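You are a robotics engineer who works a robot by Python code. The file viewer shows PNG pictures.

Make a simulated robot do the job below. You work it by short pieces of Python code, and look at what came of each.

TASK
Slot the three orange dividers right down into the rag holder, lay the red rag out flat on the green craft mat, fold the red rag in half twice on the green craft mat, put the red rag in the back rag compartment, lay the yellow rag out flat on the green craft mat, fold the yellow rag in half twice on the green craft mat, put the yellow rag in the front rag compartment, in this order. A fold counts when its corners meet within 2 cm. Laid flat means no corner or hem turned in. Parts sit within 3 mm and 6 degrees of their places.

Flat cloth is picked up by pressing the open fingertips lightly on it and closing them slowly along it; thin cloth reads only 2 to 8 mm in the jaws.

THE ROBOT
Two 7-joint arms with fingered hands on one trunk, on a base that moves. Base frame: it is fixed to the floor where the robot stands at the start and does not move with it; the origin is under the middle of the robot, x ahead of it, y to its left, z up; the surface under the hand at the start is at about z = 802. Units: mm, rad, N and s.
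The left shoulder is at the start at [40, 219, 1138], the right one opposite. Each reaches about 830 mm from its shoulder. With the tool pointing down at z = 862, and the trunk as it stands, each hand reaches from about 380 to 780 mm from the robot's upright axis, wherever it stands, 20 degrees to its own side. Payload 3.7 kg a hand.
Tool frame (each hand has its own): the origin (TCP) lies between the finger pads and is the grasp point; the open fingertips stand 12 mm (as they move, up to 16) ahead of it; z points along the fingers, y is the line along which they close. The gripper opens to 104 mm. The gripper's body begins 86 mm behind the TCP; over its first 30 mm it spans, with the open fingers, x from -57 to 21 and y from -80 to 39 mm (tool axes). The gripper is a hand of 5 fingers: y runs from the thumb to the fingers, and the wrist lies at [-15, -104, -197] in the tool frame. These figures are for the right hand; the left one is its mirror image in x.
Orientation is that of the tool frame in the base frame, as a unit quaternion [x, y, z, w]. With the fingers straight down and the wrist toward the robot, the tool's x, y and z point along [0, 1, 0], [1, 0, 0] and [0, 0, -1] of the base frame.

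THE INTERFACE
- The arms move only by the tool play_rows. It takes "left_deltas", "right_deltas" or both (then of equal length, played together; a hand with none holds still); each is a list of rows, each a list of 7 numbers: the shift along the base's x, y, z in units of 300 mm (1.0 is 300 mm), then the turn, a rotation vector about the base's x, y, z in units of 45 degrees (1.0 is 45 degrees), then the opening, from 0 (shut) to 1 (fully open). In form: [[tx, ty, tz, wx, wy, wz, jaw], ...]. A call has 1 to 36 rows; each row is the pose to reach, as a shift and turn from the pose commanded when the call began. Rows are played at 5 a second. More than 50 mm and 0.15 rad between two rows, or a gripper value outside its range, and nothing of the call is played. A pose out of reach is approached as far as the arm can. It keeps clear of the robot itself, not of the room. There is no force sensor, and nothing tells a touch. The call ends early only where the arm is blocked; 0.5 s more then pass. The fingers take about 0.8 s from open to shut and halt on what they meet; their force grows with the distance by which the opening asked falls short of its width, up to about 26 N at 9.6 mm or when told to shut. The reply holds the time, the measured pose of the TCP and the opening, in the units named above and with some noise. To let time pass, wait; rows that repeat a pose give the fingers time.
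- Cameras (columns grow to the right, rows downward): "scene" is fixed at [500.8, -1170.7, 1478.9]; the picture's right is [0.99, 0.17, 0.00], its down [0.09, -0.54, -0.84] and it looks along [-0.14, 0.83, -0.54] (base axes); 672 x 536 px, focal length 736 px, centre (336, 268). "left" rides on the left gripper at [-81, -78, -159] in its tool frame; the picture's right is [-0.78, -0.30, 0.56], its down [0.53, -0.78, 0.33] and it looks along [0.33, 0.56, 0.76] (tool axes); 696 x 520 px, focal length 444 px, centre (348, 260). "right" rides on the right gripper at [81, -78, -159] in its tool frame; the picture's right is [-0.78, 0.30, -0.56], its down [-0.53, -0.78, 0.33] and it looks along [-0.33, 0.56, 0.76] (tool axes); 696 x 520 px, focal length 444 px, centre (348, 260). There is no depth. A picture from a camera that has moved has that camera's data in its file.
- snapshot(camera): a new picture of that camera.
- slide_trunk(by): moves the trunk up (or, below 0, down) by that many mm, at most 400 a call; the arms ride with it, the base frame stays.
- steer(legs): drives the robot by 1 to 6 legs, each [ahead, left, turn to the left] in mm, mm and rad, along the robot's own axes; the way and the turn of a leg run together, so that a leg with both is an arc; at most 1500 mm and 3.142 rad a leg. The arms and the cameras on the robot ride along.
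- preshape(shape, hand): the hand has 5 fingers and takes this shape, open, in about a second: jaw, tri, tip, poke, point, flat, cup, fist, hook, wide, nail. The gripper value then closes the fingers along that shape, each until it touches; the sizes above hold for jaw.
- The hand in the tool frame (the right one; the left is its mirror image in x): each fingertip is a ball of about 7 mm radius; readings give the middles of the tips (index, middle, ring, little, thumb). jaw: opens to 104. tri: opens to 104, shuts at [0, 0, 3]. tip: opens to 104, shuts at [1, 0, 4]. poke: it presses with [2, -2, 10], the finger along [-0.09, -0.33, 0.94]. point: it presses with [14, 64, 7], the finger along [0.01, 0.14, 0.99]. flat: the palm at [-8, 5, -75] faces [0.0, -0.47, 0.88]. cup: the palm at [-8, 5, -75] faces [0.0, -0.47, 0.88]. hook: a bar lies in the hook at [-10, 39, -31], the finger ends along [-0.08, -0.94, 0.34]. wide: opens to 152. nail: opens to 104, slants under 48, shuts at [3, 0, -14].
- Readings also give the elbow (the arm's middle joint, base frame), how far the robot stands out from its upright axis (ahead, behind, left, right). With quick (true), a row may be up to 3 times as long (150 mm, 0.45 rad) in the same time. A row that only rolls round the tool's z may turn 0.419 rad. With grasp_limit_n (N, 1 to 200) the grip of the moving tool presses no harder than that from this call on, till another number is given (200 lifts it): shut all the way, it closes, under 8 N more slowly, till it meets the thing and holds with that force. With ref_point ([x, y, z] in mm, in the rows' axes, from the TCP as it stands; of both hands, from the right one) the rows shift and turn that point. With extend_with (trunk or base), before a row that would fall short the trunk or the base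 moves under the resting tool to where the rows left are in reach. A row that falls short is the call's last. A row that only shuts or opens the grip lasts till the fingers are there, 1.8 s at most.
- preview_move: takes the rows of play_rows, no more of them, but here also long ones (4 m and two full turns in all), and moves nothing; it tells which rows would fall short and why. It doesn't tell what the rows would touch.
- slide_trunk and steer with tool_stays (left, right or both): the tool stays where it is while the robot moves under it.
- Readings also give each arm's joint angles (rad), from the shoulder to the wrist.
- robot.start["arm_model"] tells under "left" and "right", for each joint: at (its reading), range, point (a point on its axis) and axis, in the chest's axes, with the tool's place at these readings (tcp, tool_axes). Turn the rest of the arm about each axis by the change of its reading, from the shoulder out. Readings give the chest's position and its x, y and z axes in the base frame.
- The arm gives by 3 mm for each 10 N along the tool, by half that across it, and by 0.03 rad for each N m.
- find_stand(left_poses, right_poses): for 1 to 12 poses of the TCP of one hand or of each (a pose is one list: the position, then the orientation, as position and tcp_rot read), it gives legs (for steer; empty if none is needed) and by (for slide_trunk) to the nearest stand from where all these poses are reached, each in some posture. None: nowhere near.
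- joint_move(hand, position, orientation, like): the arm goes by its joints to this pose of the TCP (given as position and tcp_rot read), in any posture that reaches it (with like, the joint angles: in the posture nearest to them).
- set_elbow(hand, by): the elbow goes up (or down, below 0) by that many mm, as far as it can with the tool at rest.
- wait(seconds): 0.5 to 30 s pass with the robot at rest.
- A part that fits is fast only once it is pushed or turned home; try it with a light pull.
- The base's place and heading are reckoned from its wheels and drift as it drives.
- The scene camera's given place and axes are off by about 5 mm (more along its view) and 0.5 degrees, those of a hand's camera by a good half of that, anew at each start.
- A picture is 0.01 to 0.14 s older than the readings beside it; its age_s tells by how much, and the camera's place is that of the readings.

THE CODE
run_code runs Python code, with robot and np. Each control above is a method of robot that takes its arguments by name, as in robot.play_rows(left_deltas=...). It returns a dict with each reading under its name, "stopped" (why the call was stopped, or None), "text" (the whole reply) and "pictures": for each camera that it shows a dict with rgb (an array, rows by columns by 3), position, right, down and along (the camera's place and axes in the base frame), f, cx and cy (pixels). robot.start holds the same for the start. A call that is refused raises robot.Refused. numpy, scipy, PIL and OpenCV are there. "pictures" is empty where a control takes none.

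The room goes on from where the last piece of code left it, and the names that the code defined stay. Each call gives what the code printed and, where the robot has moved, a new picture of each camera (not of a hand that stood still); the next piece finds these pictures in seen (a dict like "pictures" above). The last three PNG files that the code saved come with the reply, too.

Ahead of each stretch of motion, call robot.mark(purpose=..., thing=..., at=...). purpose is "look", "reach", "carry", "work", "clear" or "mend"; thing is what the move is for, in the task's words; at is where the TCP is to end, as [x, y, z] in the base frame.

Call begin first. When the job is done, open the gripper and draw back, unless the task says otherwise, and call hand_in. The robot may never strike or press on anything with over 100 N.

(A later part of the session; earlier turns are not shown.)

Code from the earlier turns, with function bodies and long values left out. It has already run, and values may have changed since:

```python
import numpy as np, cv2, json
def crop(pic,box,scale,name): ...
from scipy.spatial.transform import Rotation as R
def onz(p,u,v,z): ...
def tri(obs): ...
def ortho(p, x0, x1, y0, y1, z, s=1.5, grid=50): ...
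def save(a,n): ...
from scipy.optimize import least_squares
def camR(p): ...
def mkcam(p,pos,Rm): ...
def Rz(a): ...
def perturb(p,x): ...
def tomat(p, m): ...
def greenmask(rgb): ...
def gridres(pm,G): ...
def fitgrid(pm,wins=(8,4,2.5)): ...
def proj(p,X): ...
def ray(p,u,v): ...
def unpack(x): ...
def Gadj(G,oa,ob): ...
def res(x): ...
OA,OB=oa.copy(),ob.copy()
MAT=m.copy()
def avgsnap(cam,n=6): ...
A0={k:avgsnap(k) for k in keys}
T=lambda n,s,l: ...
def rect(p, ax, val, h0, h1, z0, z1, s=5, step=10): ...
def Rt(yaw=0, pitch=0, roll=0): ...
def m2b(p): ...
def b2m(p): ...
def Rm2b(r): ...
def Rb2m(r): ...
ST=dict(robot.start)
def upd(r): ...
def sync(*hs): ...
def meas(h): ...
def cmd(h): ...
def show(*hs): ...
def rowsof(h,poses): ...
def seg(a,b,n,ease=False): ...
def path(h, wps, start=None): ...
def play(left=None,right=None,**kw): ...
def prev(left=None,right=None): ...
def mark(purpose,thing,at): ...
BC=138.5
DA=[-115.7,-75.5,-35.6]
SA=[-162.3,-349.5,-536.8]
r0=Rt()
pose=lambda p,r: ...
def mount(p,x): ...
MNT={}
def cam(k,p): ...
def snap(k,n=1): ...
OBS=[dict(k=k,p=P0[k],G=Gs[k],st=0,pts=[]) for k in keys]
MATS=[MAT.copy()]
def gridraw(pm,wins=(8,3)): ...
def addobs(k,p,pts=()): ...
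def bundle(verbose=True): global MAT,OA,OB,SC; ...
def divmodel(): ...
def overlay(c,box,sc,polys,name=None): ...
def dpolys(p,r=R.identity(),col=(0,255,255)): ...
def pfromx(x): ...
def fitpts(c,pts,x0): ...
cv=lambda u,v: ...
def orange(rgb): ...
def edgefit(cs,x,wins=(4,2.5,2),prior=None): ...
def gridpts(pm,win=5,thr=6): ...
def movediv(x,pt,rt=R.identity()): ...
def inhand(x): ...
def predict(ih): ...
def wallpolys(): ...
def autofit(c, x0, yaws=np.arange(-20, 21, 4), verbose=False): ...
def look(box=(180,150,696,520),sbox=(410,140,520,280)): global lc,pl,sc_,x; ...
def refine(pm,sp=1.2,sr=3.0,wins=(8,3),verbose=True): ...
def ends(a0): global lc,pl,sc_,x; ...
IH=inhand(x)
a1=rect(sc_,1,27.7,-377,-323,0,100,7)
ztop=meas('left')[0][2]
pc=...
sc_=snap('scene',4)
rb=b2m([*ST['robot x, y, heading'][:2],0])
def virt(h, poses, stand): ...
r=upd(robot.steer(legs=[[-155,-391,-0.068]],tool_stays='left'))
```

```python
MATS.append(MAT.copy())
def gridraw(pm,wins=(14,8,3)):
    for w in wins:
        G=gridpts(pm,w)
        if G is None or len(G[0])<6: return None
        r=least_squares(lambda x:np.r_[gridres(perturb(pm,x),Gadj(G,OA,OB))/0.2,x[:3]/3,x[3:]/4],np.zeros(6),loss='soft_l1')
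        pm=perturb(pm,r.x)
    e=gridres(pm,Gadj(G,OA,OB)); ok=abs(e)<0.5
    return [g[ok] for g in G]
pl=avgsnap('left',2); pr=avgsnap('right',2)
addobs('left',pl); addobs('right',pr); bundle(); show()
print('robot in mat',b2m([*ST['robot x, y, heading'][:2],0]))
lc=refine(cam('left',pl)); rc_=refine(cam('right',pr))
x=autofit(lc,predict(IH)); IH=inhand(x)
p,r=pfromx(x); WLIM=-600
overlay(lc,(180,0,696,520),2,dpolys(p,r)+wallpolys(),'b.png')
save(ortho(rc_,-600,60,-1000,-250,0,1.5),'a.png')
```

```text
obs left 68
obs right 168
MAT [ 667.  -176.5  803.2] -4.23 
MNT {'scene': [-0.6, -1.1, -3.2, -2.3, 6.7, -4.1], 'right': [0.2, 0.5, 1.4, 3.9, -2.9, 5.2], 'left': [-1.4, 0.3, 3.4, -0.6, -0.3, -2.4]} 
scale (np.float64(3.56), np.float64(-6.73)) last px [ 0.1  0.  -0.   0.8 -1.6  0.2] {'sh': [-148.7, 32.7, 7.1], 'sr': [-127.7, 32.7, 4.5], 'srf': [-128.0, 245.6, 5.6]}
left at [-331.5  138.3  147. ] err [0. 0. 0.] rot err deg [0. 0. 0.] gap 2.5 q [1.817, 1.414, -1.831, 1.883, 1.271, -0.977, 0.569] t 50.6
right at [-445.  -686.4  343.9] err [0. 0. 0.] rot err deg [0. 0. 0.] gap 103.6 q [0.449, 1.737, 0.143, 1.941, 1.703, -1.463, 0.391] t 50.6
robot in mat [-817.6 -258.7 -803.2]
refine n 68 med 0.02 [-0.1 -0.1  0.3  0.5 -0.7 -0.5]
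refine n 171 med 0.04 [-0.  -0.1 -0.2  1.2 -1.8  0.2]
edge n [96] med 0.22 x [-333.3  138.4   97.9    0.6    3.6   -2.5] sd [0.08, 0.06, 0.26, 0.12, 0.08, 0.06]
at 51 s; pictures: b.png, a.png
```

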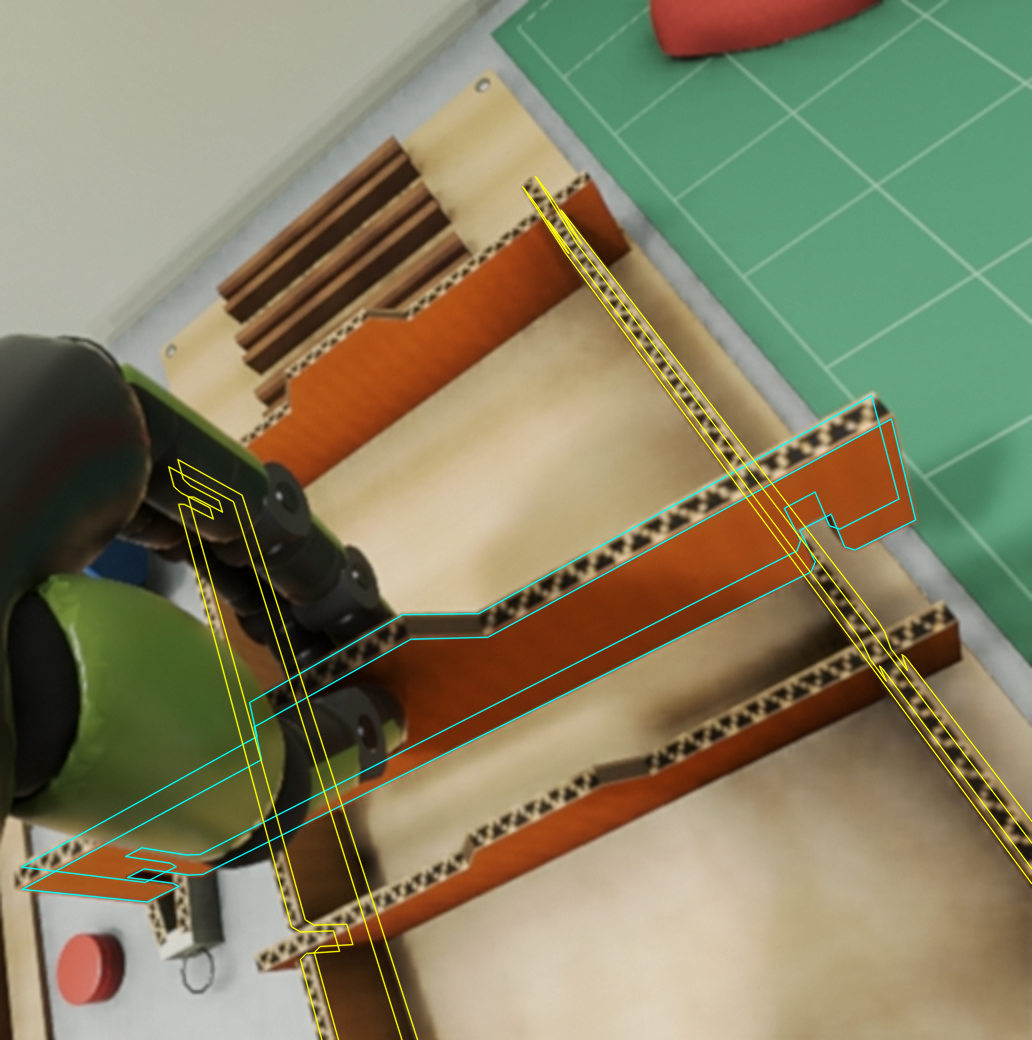

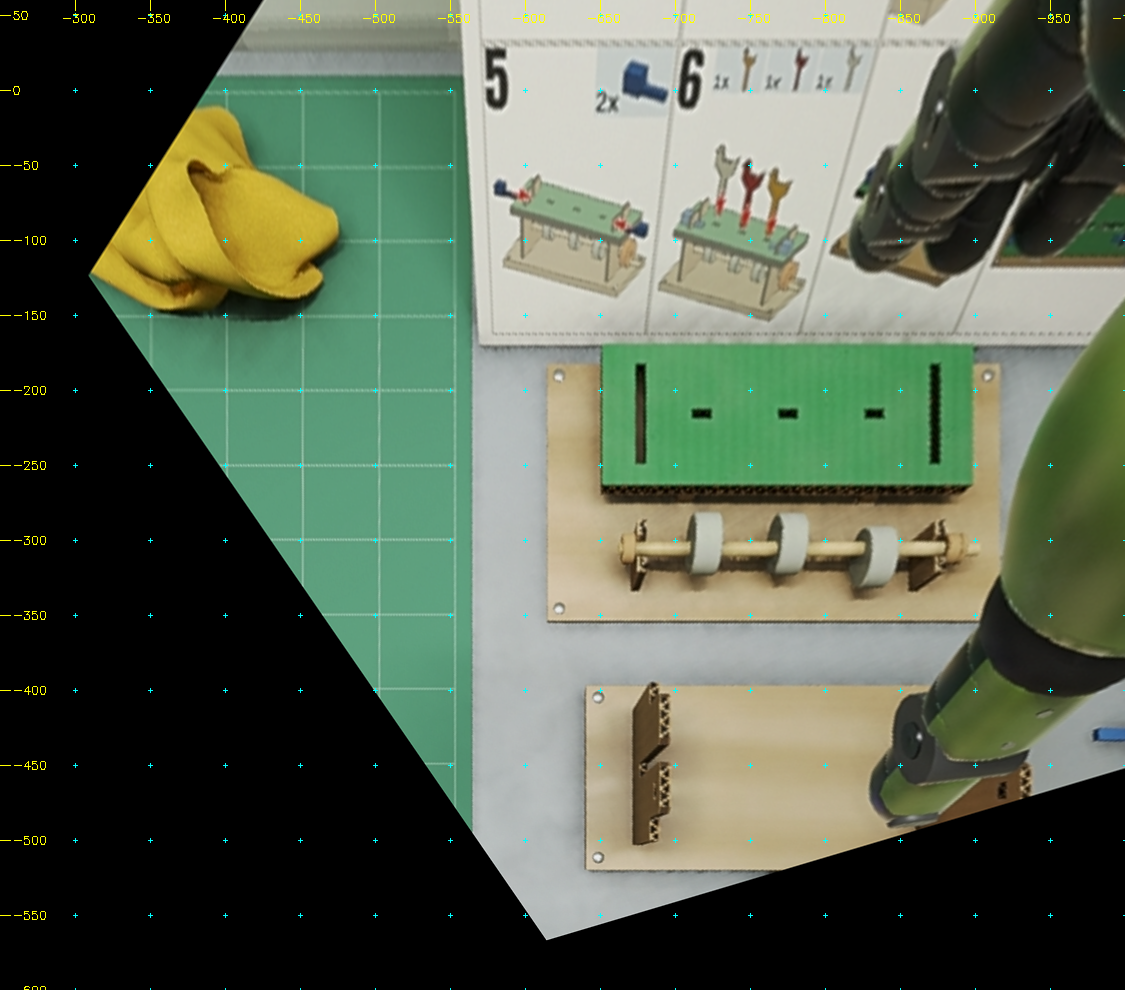

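```python
sc_=snap('scene',4)
save(np.hstack([rect(sc_,1,b,-567,-507,0,70,9) for b in (42.6,229.6)]),'c.png')
pt,rt=movediv(x,(SA[2]-1,139,60))
mark('carry','third orange divider',pt)
print(prev(left=[(pt+[0,0,z],rt,0) for z in (20,0,-55)])[:100])
pc,rc=cmd('left')
play(left=path('left',[(pc+[-60,0,0],None,0,35),(pt+[25,0,18],rt,0,42),(pt,rt,0,12)]))
show('left'); ends(SA[2])
```

```text
every row is in reach
left fingertips at the last pose, as now bent (base frame): [[146.0, -7.0, 853
left at [-539.5  137.7  109.1] err [-0.4 -1.8 -0. ] rot err deg [-0.1  0.2  0. ] gap 2.4 q [1.778, 2.187, -1.888, 2.506, 1.086, -0.932, 0.482] t 53.4
refine n 54 med 0.02 [ 1.3 -0.  -0.3 -0.3  0.4 -1.1]
edge n [97] med 0.24 x [-537.9  136.3   59.5   -1.     0.5   -2.1] sd [0.1, 0.06, 0.27, 0.12, 0.07, 0.06]
ends [-541.1   43.4   82.6] [-534.4  230.    79.4]
at 53 s; pictures: scene, left, c.png, a.png, b.png
```

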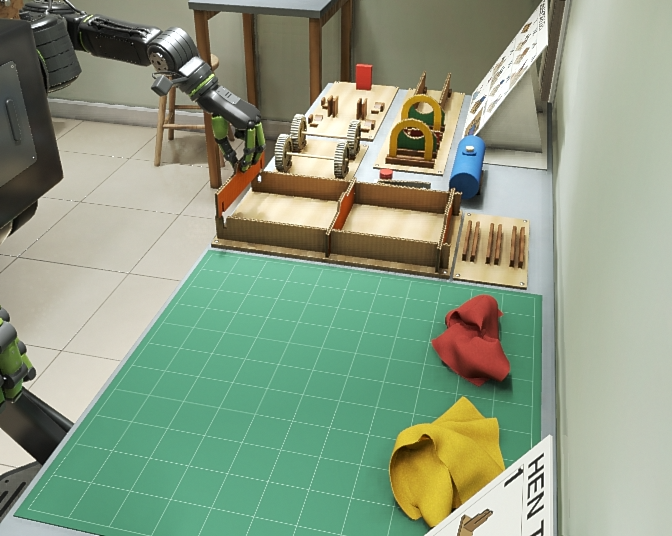

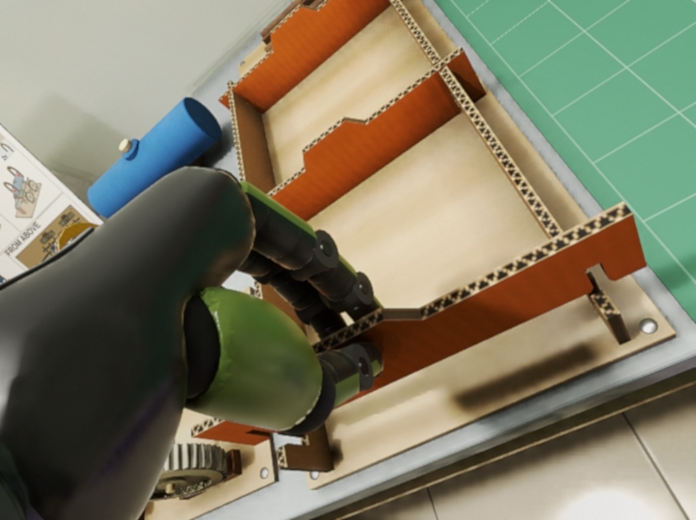

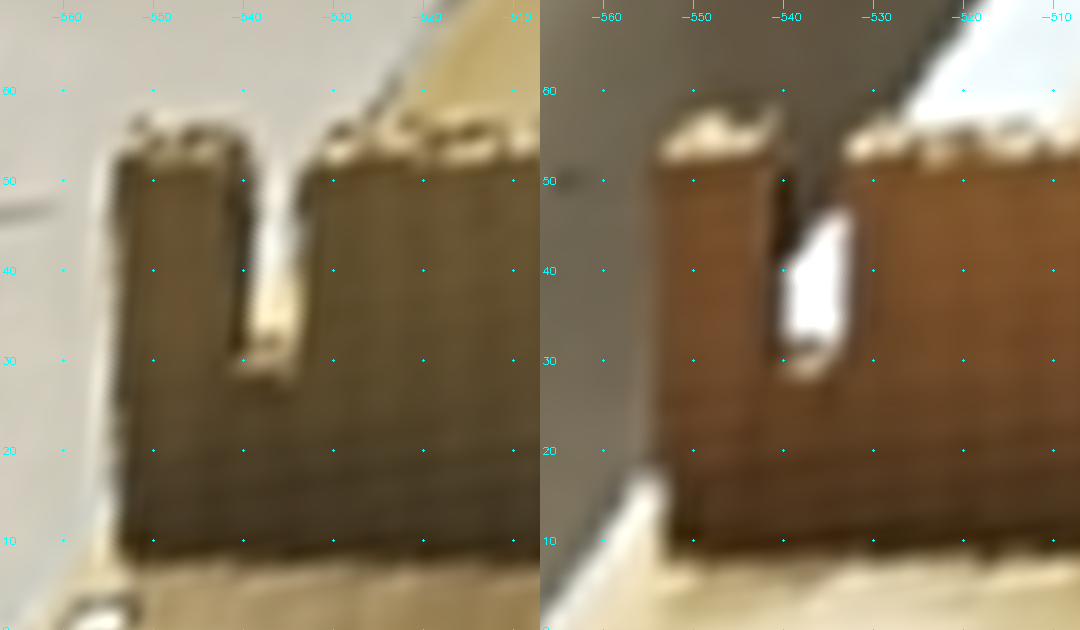

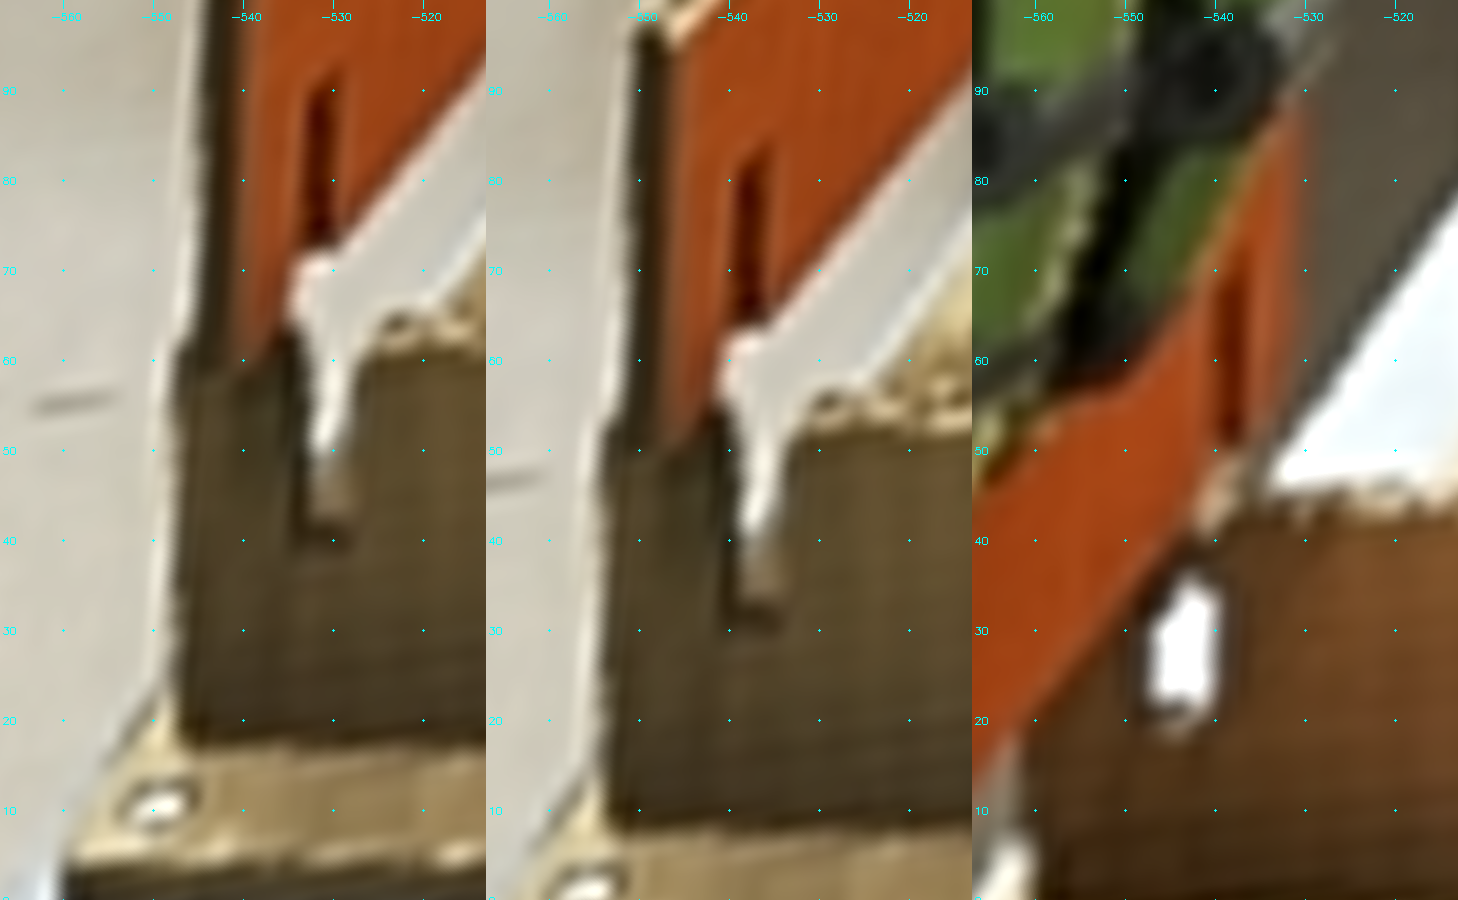

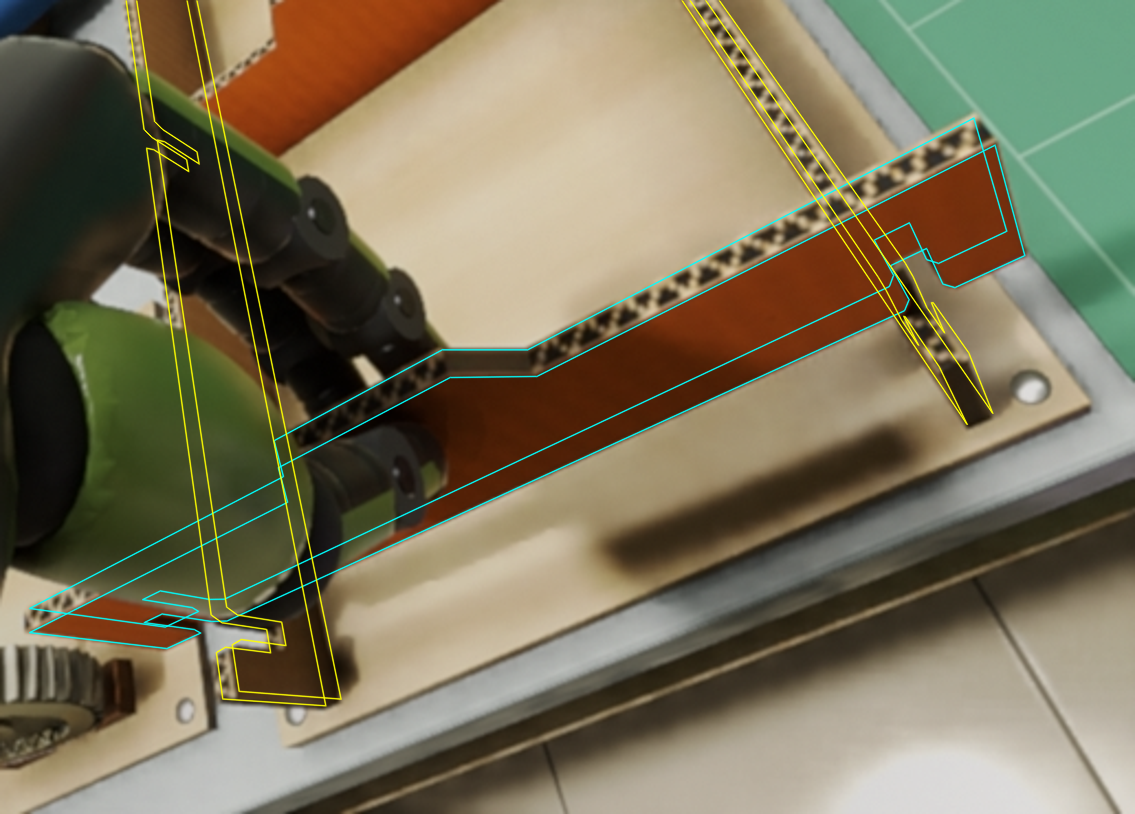

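```python
IH=inhand(x); SA[2]=-537.2
pt,rt=movediv(x,(SA[2]-0.5,139.3,57))
mark('work','third orange divider',pt+[0,0,-50])
play(left=path('left',[(pt,rt,0,3,2),(pt+[0,0,-9],rt,0,4),(pt+[0,0,-21],rt,0,6)]))
show('left'); ends(SA[2])
```

```text
left at [-539.1  140.5   85.7] err [ 0.3 -1.   0. ] rot err deg [-0.   0.2 -0.1] gap 3.2 q [1.778, 2.183, -2.009, 2.501, 0.916, -0.88, 0.571] t 55.2
refine n 35 med 0.01 [-0.3 -0.8  0.8 -2.  -0.8  0.1]
edge n [97] med 0.19 x [-537.7  138.8   36.2   -2.3   -0.3    1.4] sd [0.11, 0.06, 0.27, 0.11, 0.07, 0.06]
ends [-535.6   46.4   61.4] [-540.   233.    53.9]
at 55 s; pictures: scene, left, a.png, b.png
```

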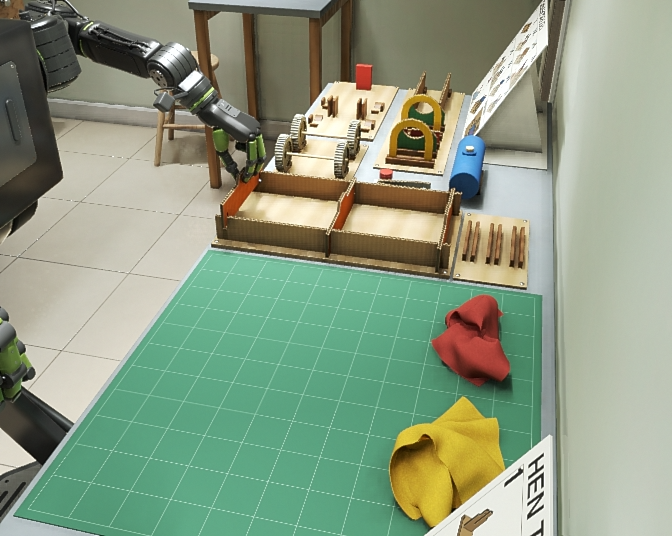

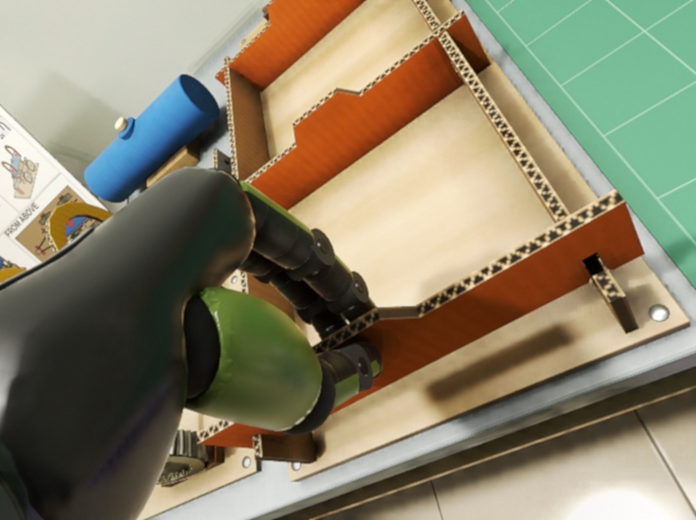

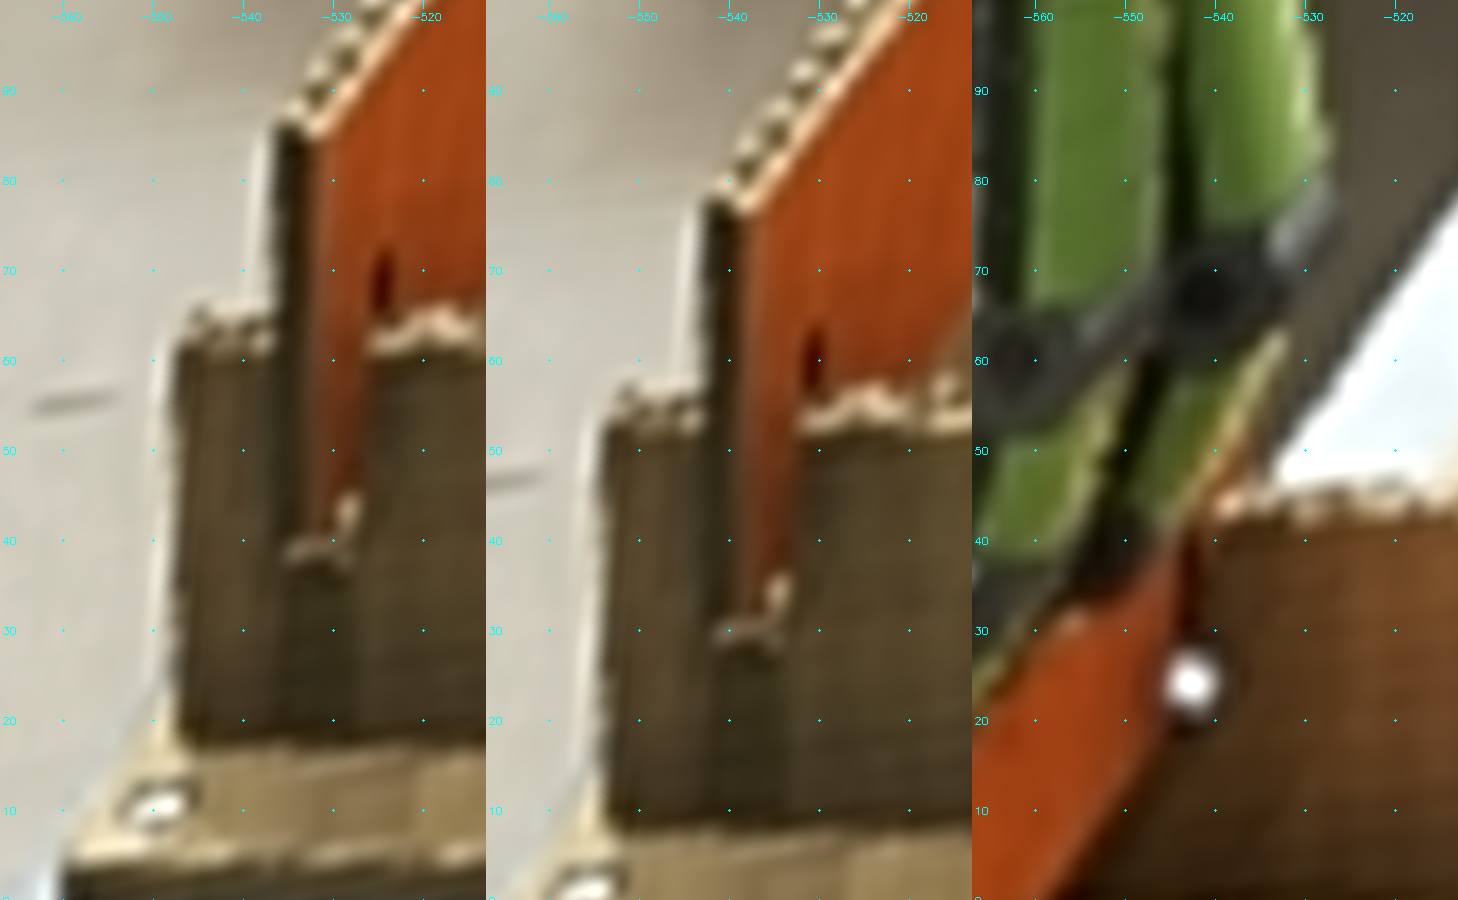

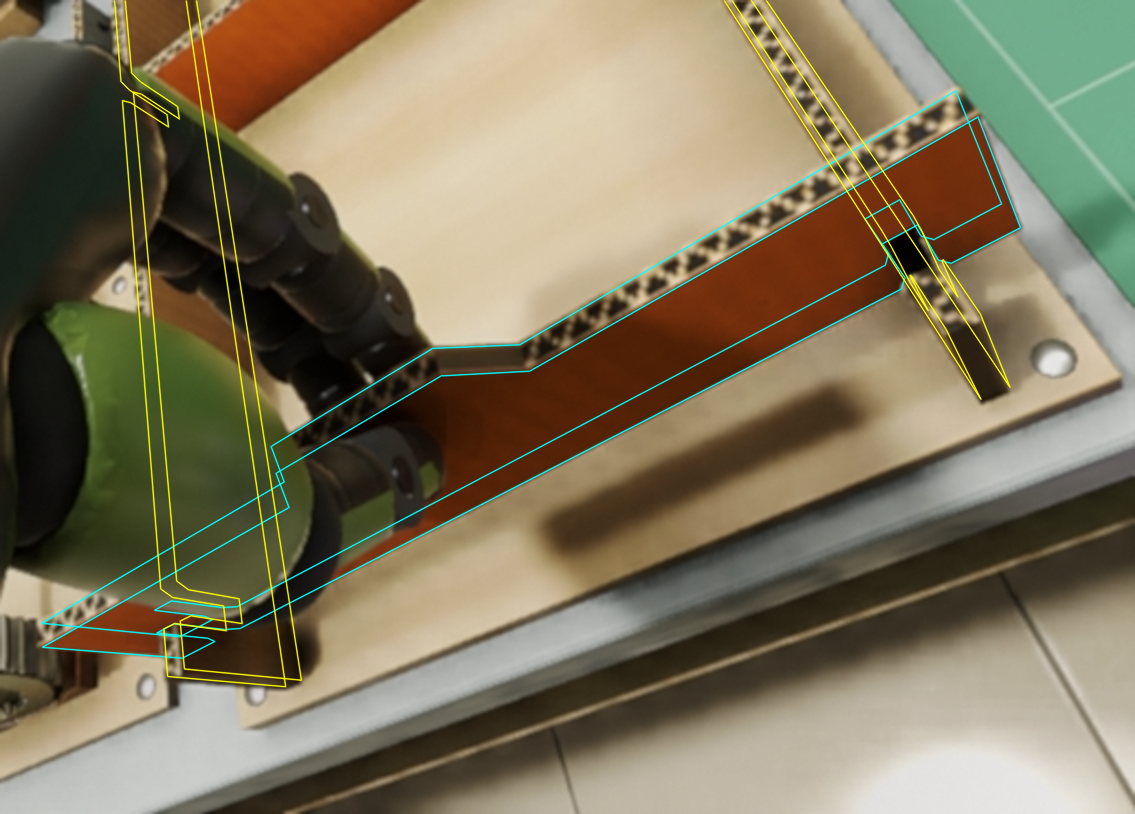

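```python
IH=inhand(x)
pt,rt=movediv(x,(SA[2]-0.7,139.1,35),R.from_rotvec(np.radians([-0.5,0,0.1])))
play(left=path('left',[(pt,rt,0,2,2),(pt+[0,0,-10],rt,0,2.5)]))
show('left'); ends(SA[2])
```

```text
left at [-539.1  138.2   72.7] err [ 0.3 -2.1 -1.8] rot err deg [-0.   0.  -0.1] gap 3.4 q [1.772, 2.171, -2.063, 2.501, 0.834, -0.857, 0.585] t 56.8
refine n 30 med 0.02 [ 1.7  0.2 -0.7  0.9 -1.2 -1.3]
edge n [89] med 0.17 x [-538.   139.4   24.4   -0.7   -0.7    0. ] sd [0.11, 0.06, 0.28, 0.12, 0.07, 0.06]
ends [-538.2   46.2   47.1] [-538.3  233.    44.8]
at 57 s; pictures: scene, left, a.png, b.png
```

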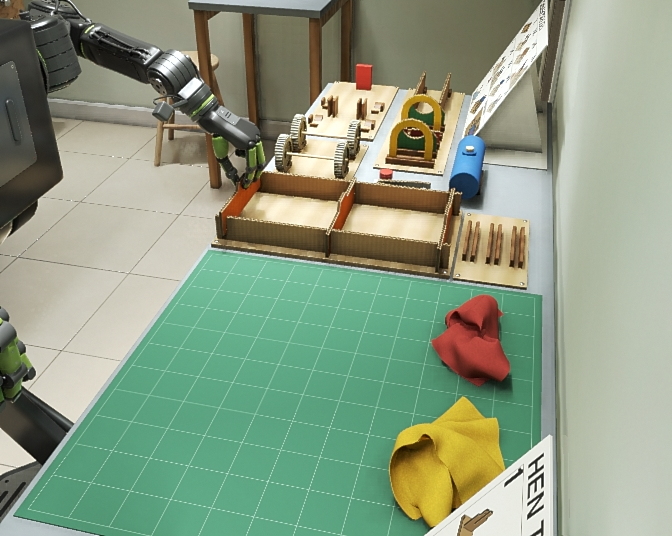

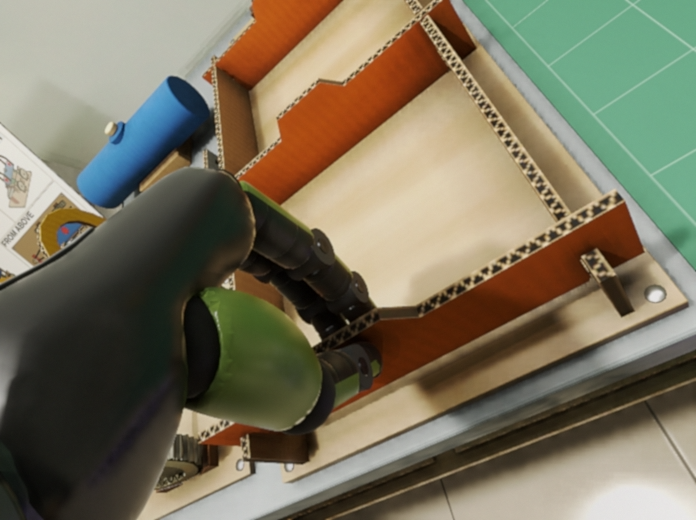

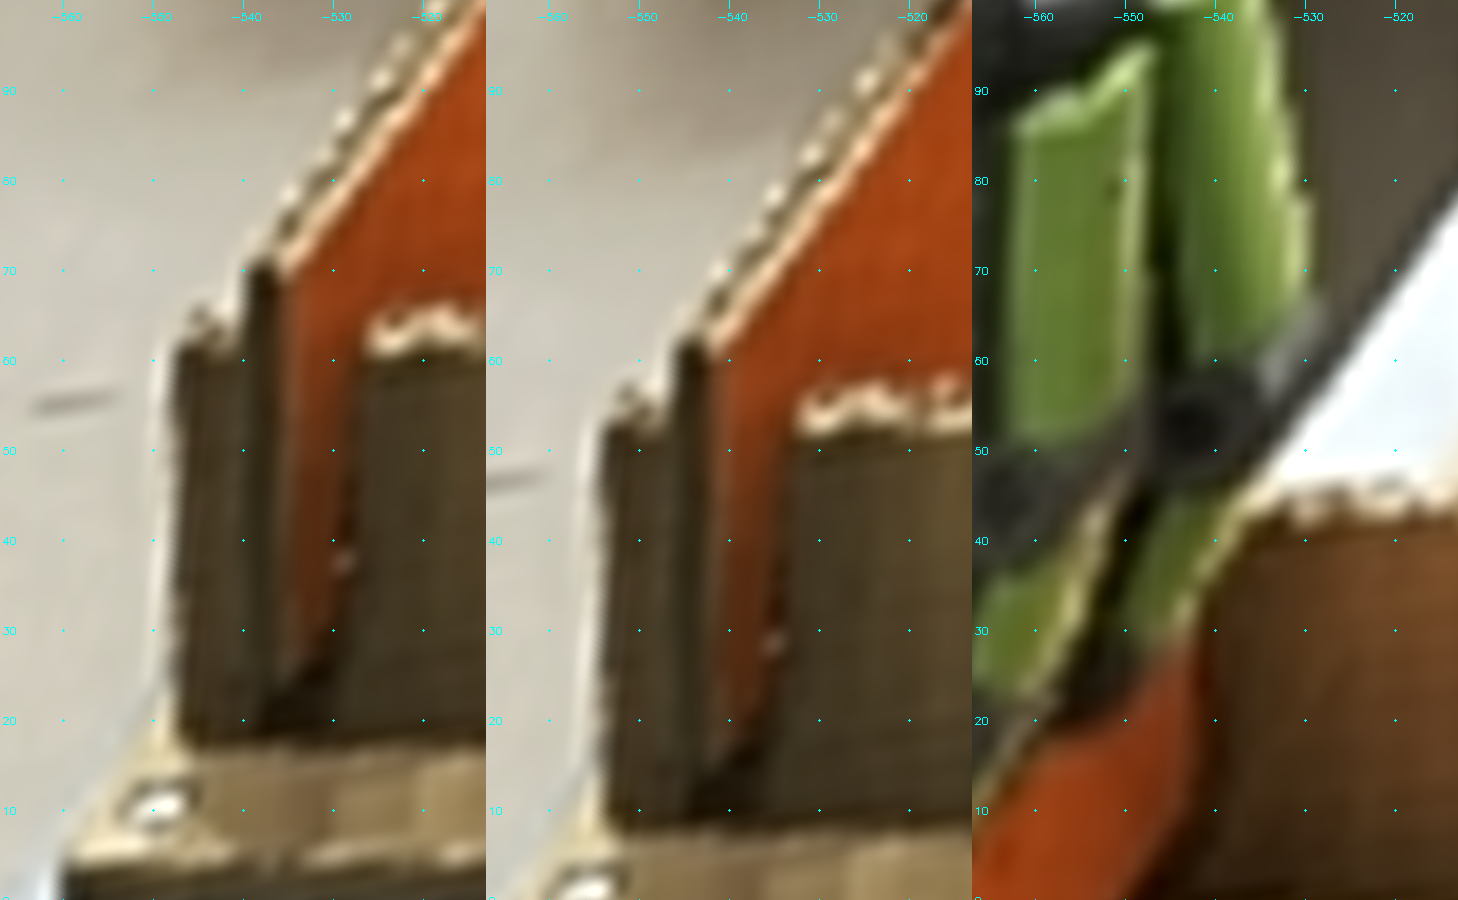

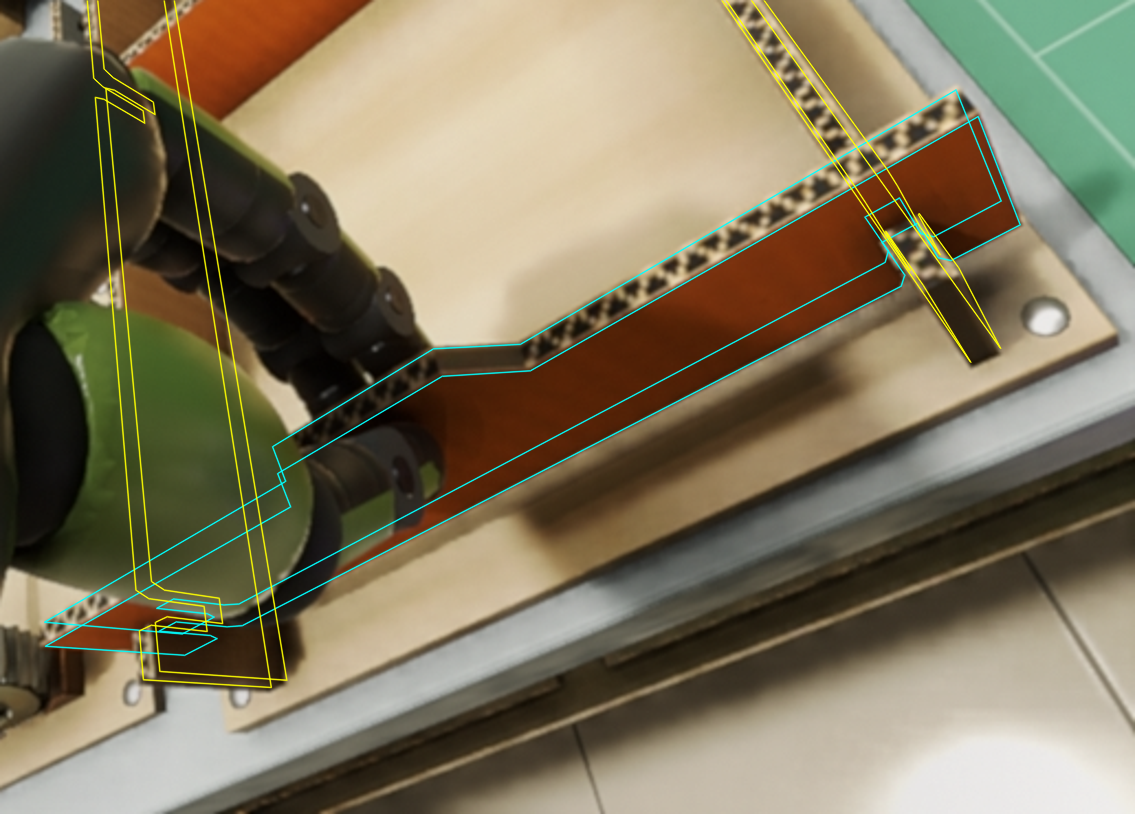

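```python
pc,rc=cmd('left')
play(left=path('left',[(pc+[0.4,0,-20.5],None,0,5)])); show('left')
if meas('left')[0][2]<60:
    pc,rc=cmd('left')
    mark('clear','third orange divider',pc+[20,0,60])
    play(left=path('left',[(pc+[0,0,3],None,0.26,10),(pc+[0,0,30],None,0.26,15),(pc+[25,-10,65],None,0.3,25)]),grasp_limit_n=200)
    show('left')
sc_=snap('scene',6)
save(np.hstack([rect(sc_,1,b,a-20,a+20,0,70,6) for a in (-540,-350,-160) for b in (28,250)]),'a.png')
crop(sc_,(415,280,535,400),9,'b.png')
crop(A0['right'],(50,120,270,285),6,'c.png')
```

```text
left at [-537.5  139.7   57.9] err [ 1.4 -0.5  3.9] rot err deg [ 0.1 -0.2 -0.1] gap 2.1 q [1.808, 2.161, -2.164, 2.475, 0.75, -0.826, 0.613] t 58.0
left at [-511.6  128.9  118.6] err [ 2.3 -1.4 -0.4] rot err deg [-0.1 -0.  -0.1] gap 30.7 q [1.82, 2.049, -1.897, 2.512, 0.986, -1.019, 0.637] t 59.5
at 60 s; pictures: scene, left, a.png, b.png, c.png
```

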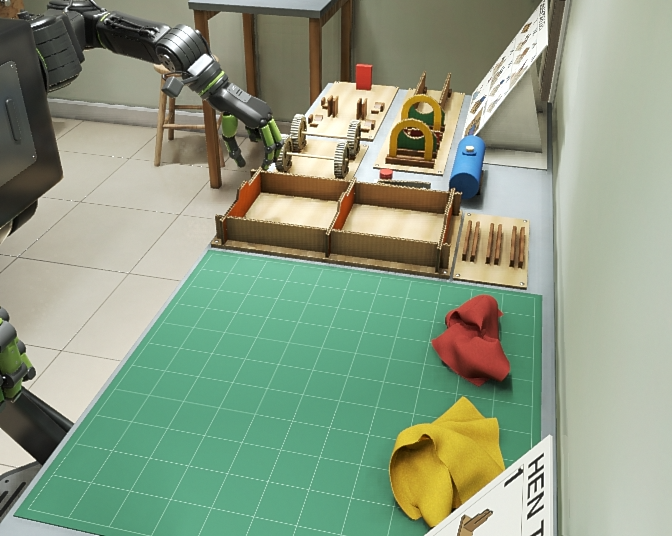

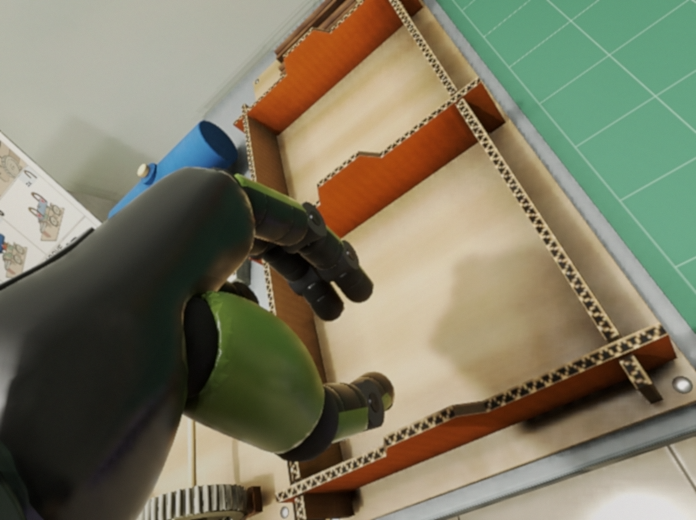

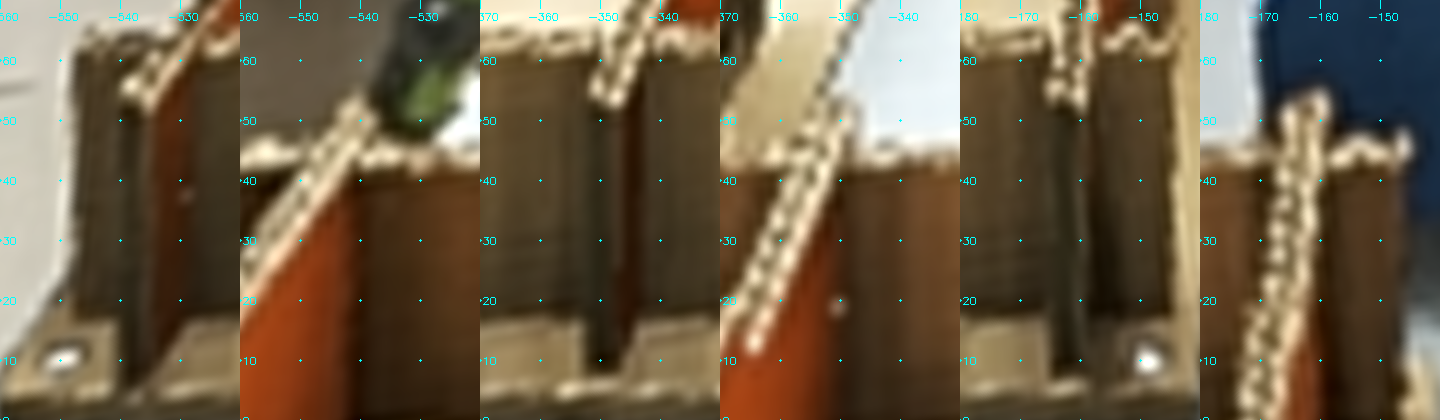

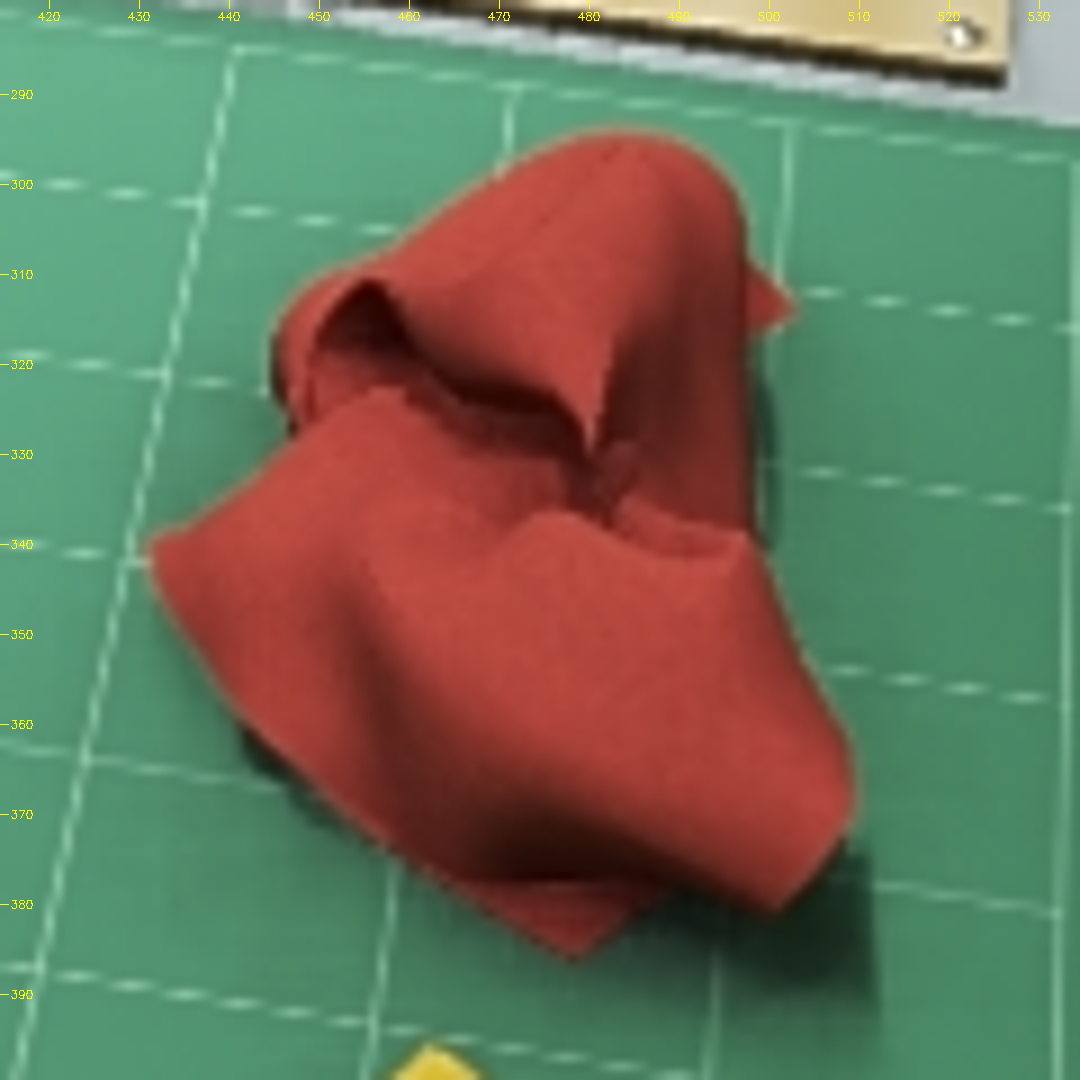

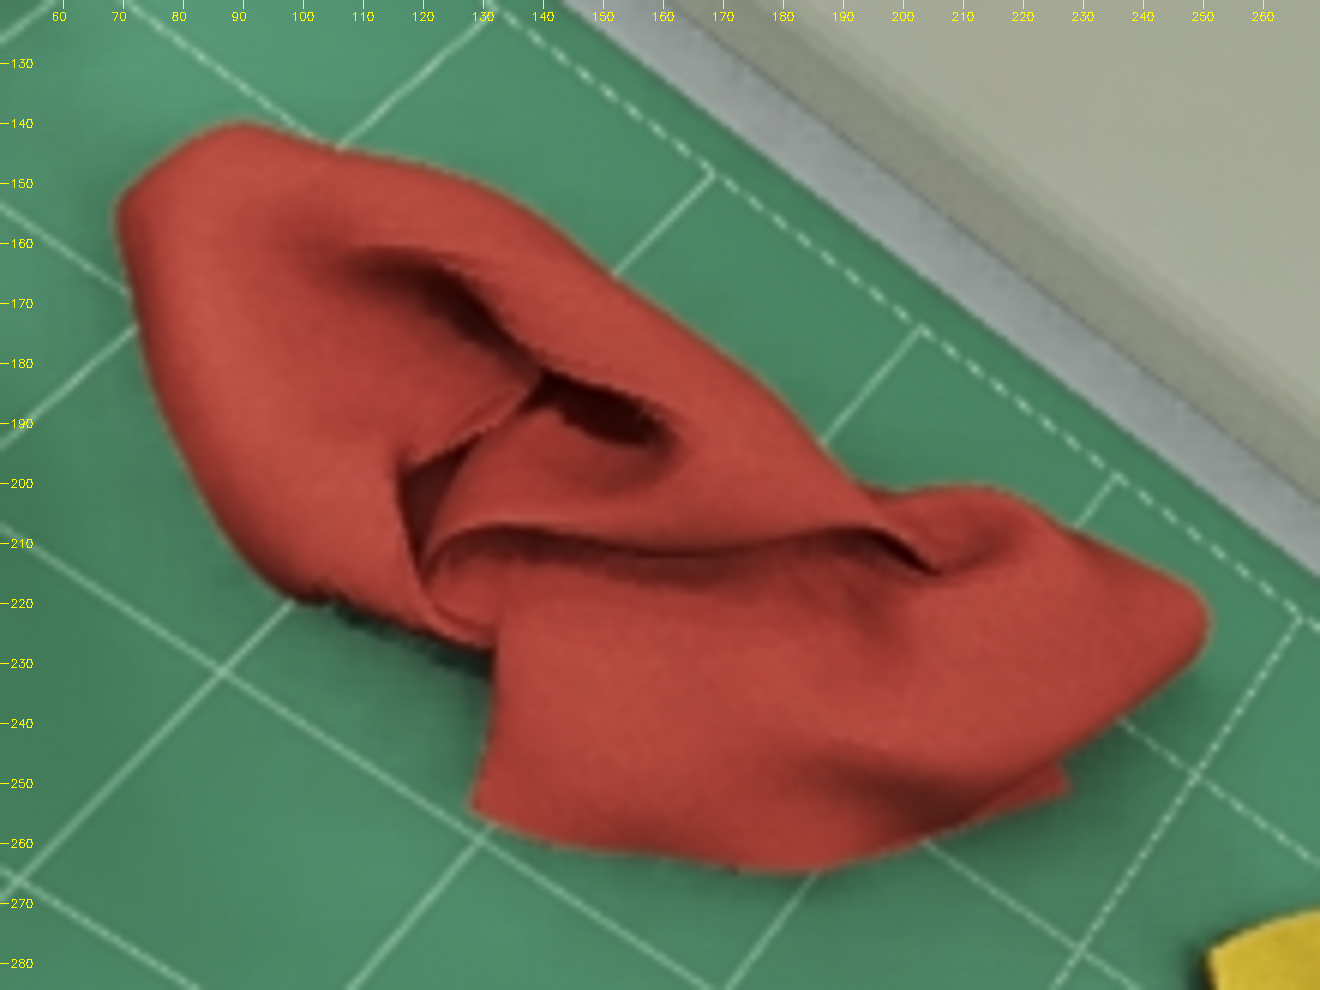

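```python
def obscam(i): 
    o=OBS[i]; p=dict(o['p']); return tomat(perturb(mount(p,MNT[o['k']]),o['x']),MATS[o['st']])
Rm=obscam(1);Rm['rgb']=A0['right']['rgb']; Lm=obscam(2);Lm['rgb']=A0['left']['rgb']
for n,s,r_ in [('C1',(431,339.7),(128,253.7)),('C2',(478,386.3),(228,251)),('C4',(480,330),(139.5,181.5)),('tip',(500.5,381),(251,224))]:
    print(n,tri([(sc_,*s),(Rm,*r_)]))
print(onz(sc_,503,314,2))
sync()
rL=Rt(-15); pL=np.array([-150,-150,95.])
mark('reach','red rag',pL)
PL=path('left',[((-420,20,150),Rt(-5),0.45,45),((-200,-130,125),rL,0.5,45),(pL,rL,0.5,25)])
PR=path('right',[((-420,-520,300),Rt(20),1,25)])
print(prev(left=PL,right=PR)[:300])
```

```text
C1 (array([-147.5, -144. ,    1.1]), [0.7, 0.7])
C2 (array([ -73.1, -229.8,    1.6]), [0.3, 0.3])
C4 (array([ -75.1, -104.9,    6.9]), [6.3, 6.3])
tip (array([ -41.4, -233.8,   24.8]), [5.5, 5.5])
[-48.5 -56.    2. ]
every row is in reach
left fingertips at the last pose, as now bent (base frame): [[524.0, -330.0, 894.0], [530.0, -313.0, 894.0], [507.0, -288.0, 954.0], [510.0, -277.0, 961.0], [483.0, -307.0, 895.0]]
right fingertips at the last pose, as now bent (base frame): [[266.0, -642.0, 1101.0], [271.0, -6
at 60 s; pictures: scene
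```

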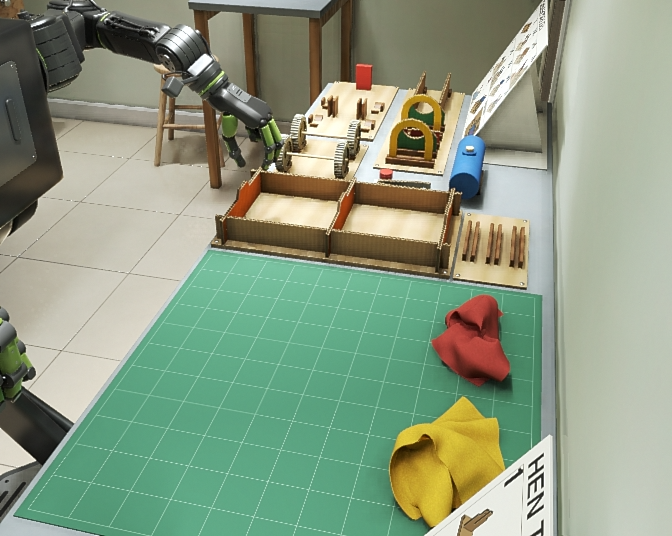

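```python
play(left=PL); show('left'); print(ST['left_fingertips'])
lc=refine(snap('left',3)); sc_=snap('scene',3)
save(ortho(lc,-220,20,-300,20,3,4,20),'a.png')
```

```text
left at [-150.  -149.3   95.5] err [-0.   0.7  0.5] rot err deg [0.3 0.2 0.3] gap 51.4 q [1.607, 0.419, -1.808, 1.15, 1.316, -0.829, 0.644] t 63.3
[[-9.1, 32.7, 3.9], [7.7, 33.0, 3.4], [25.6, -6.9, -55.9], [36.8, -8.2, -62.1], [0.9, -33.8, 2.8]]
refine n 109 med 0.05 [ 1.4 -0.8  1.6  0.1  1.5 -1.1]
at 63 s; pictures: scene, left, a.png
```

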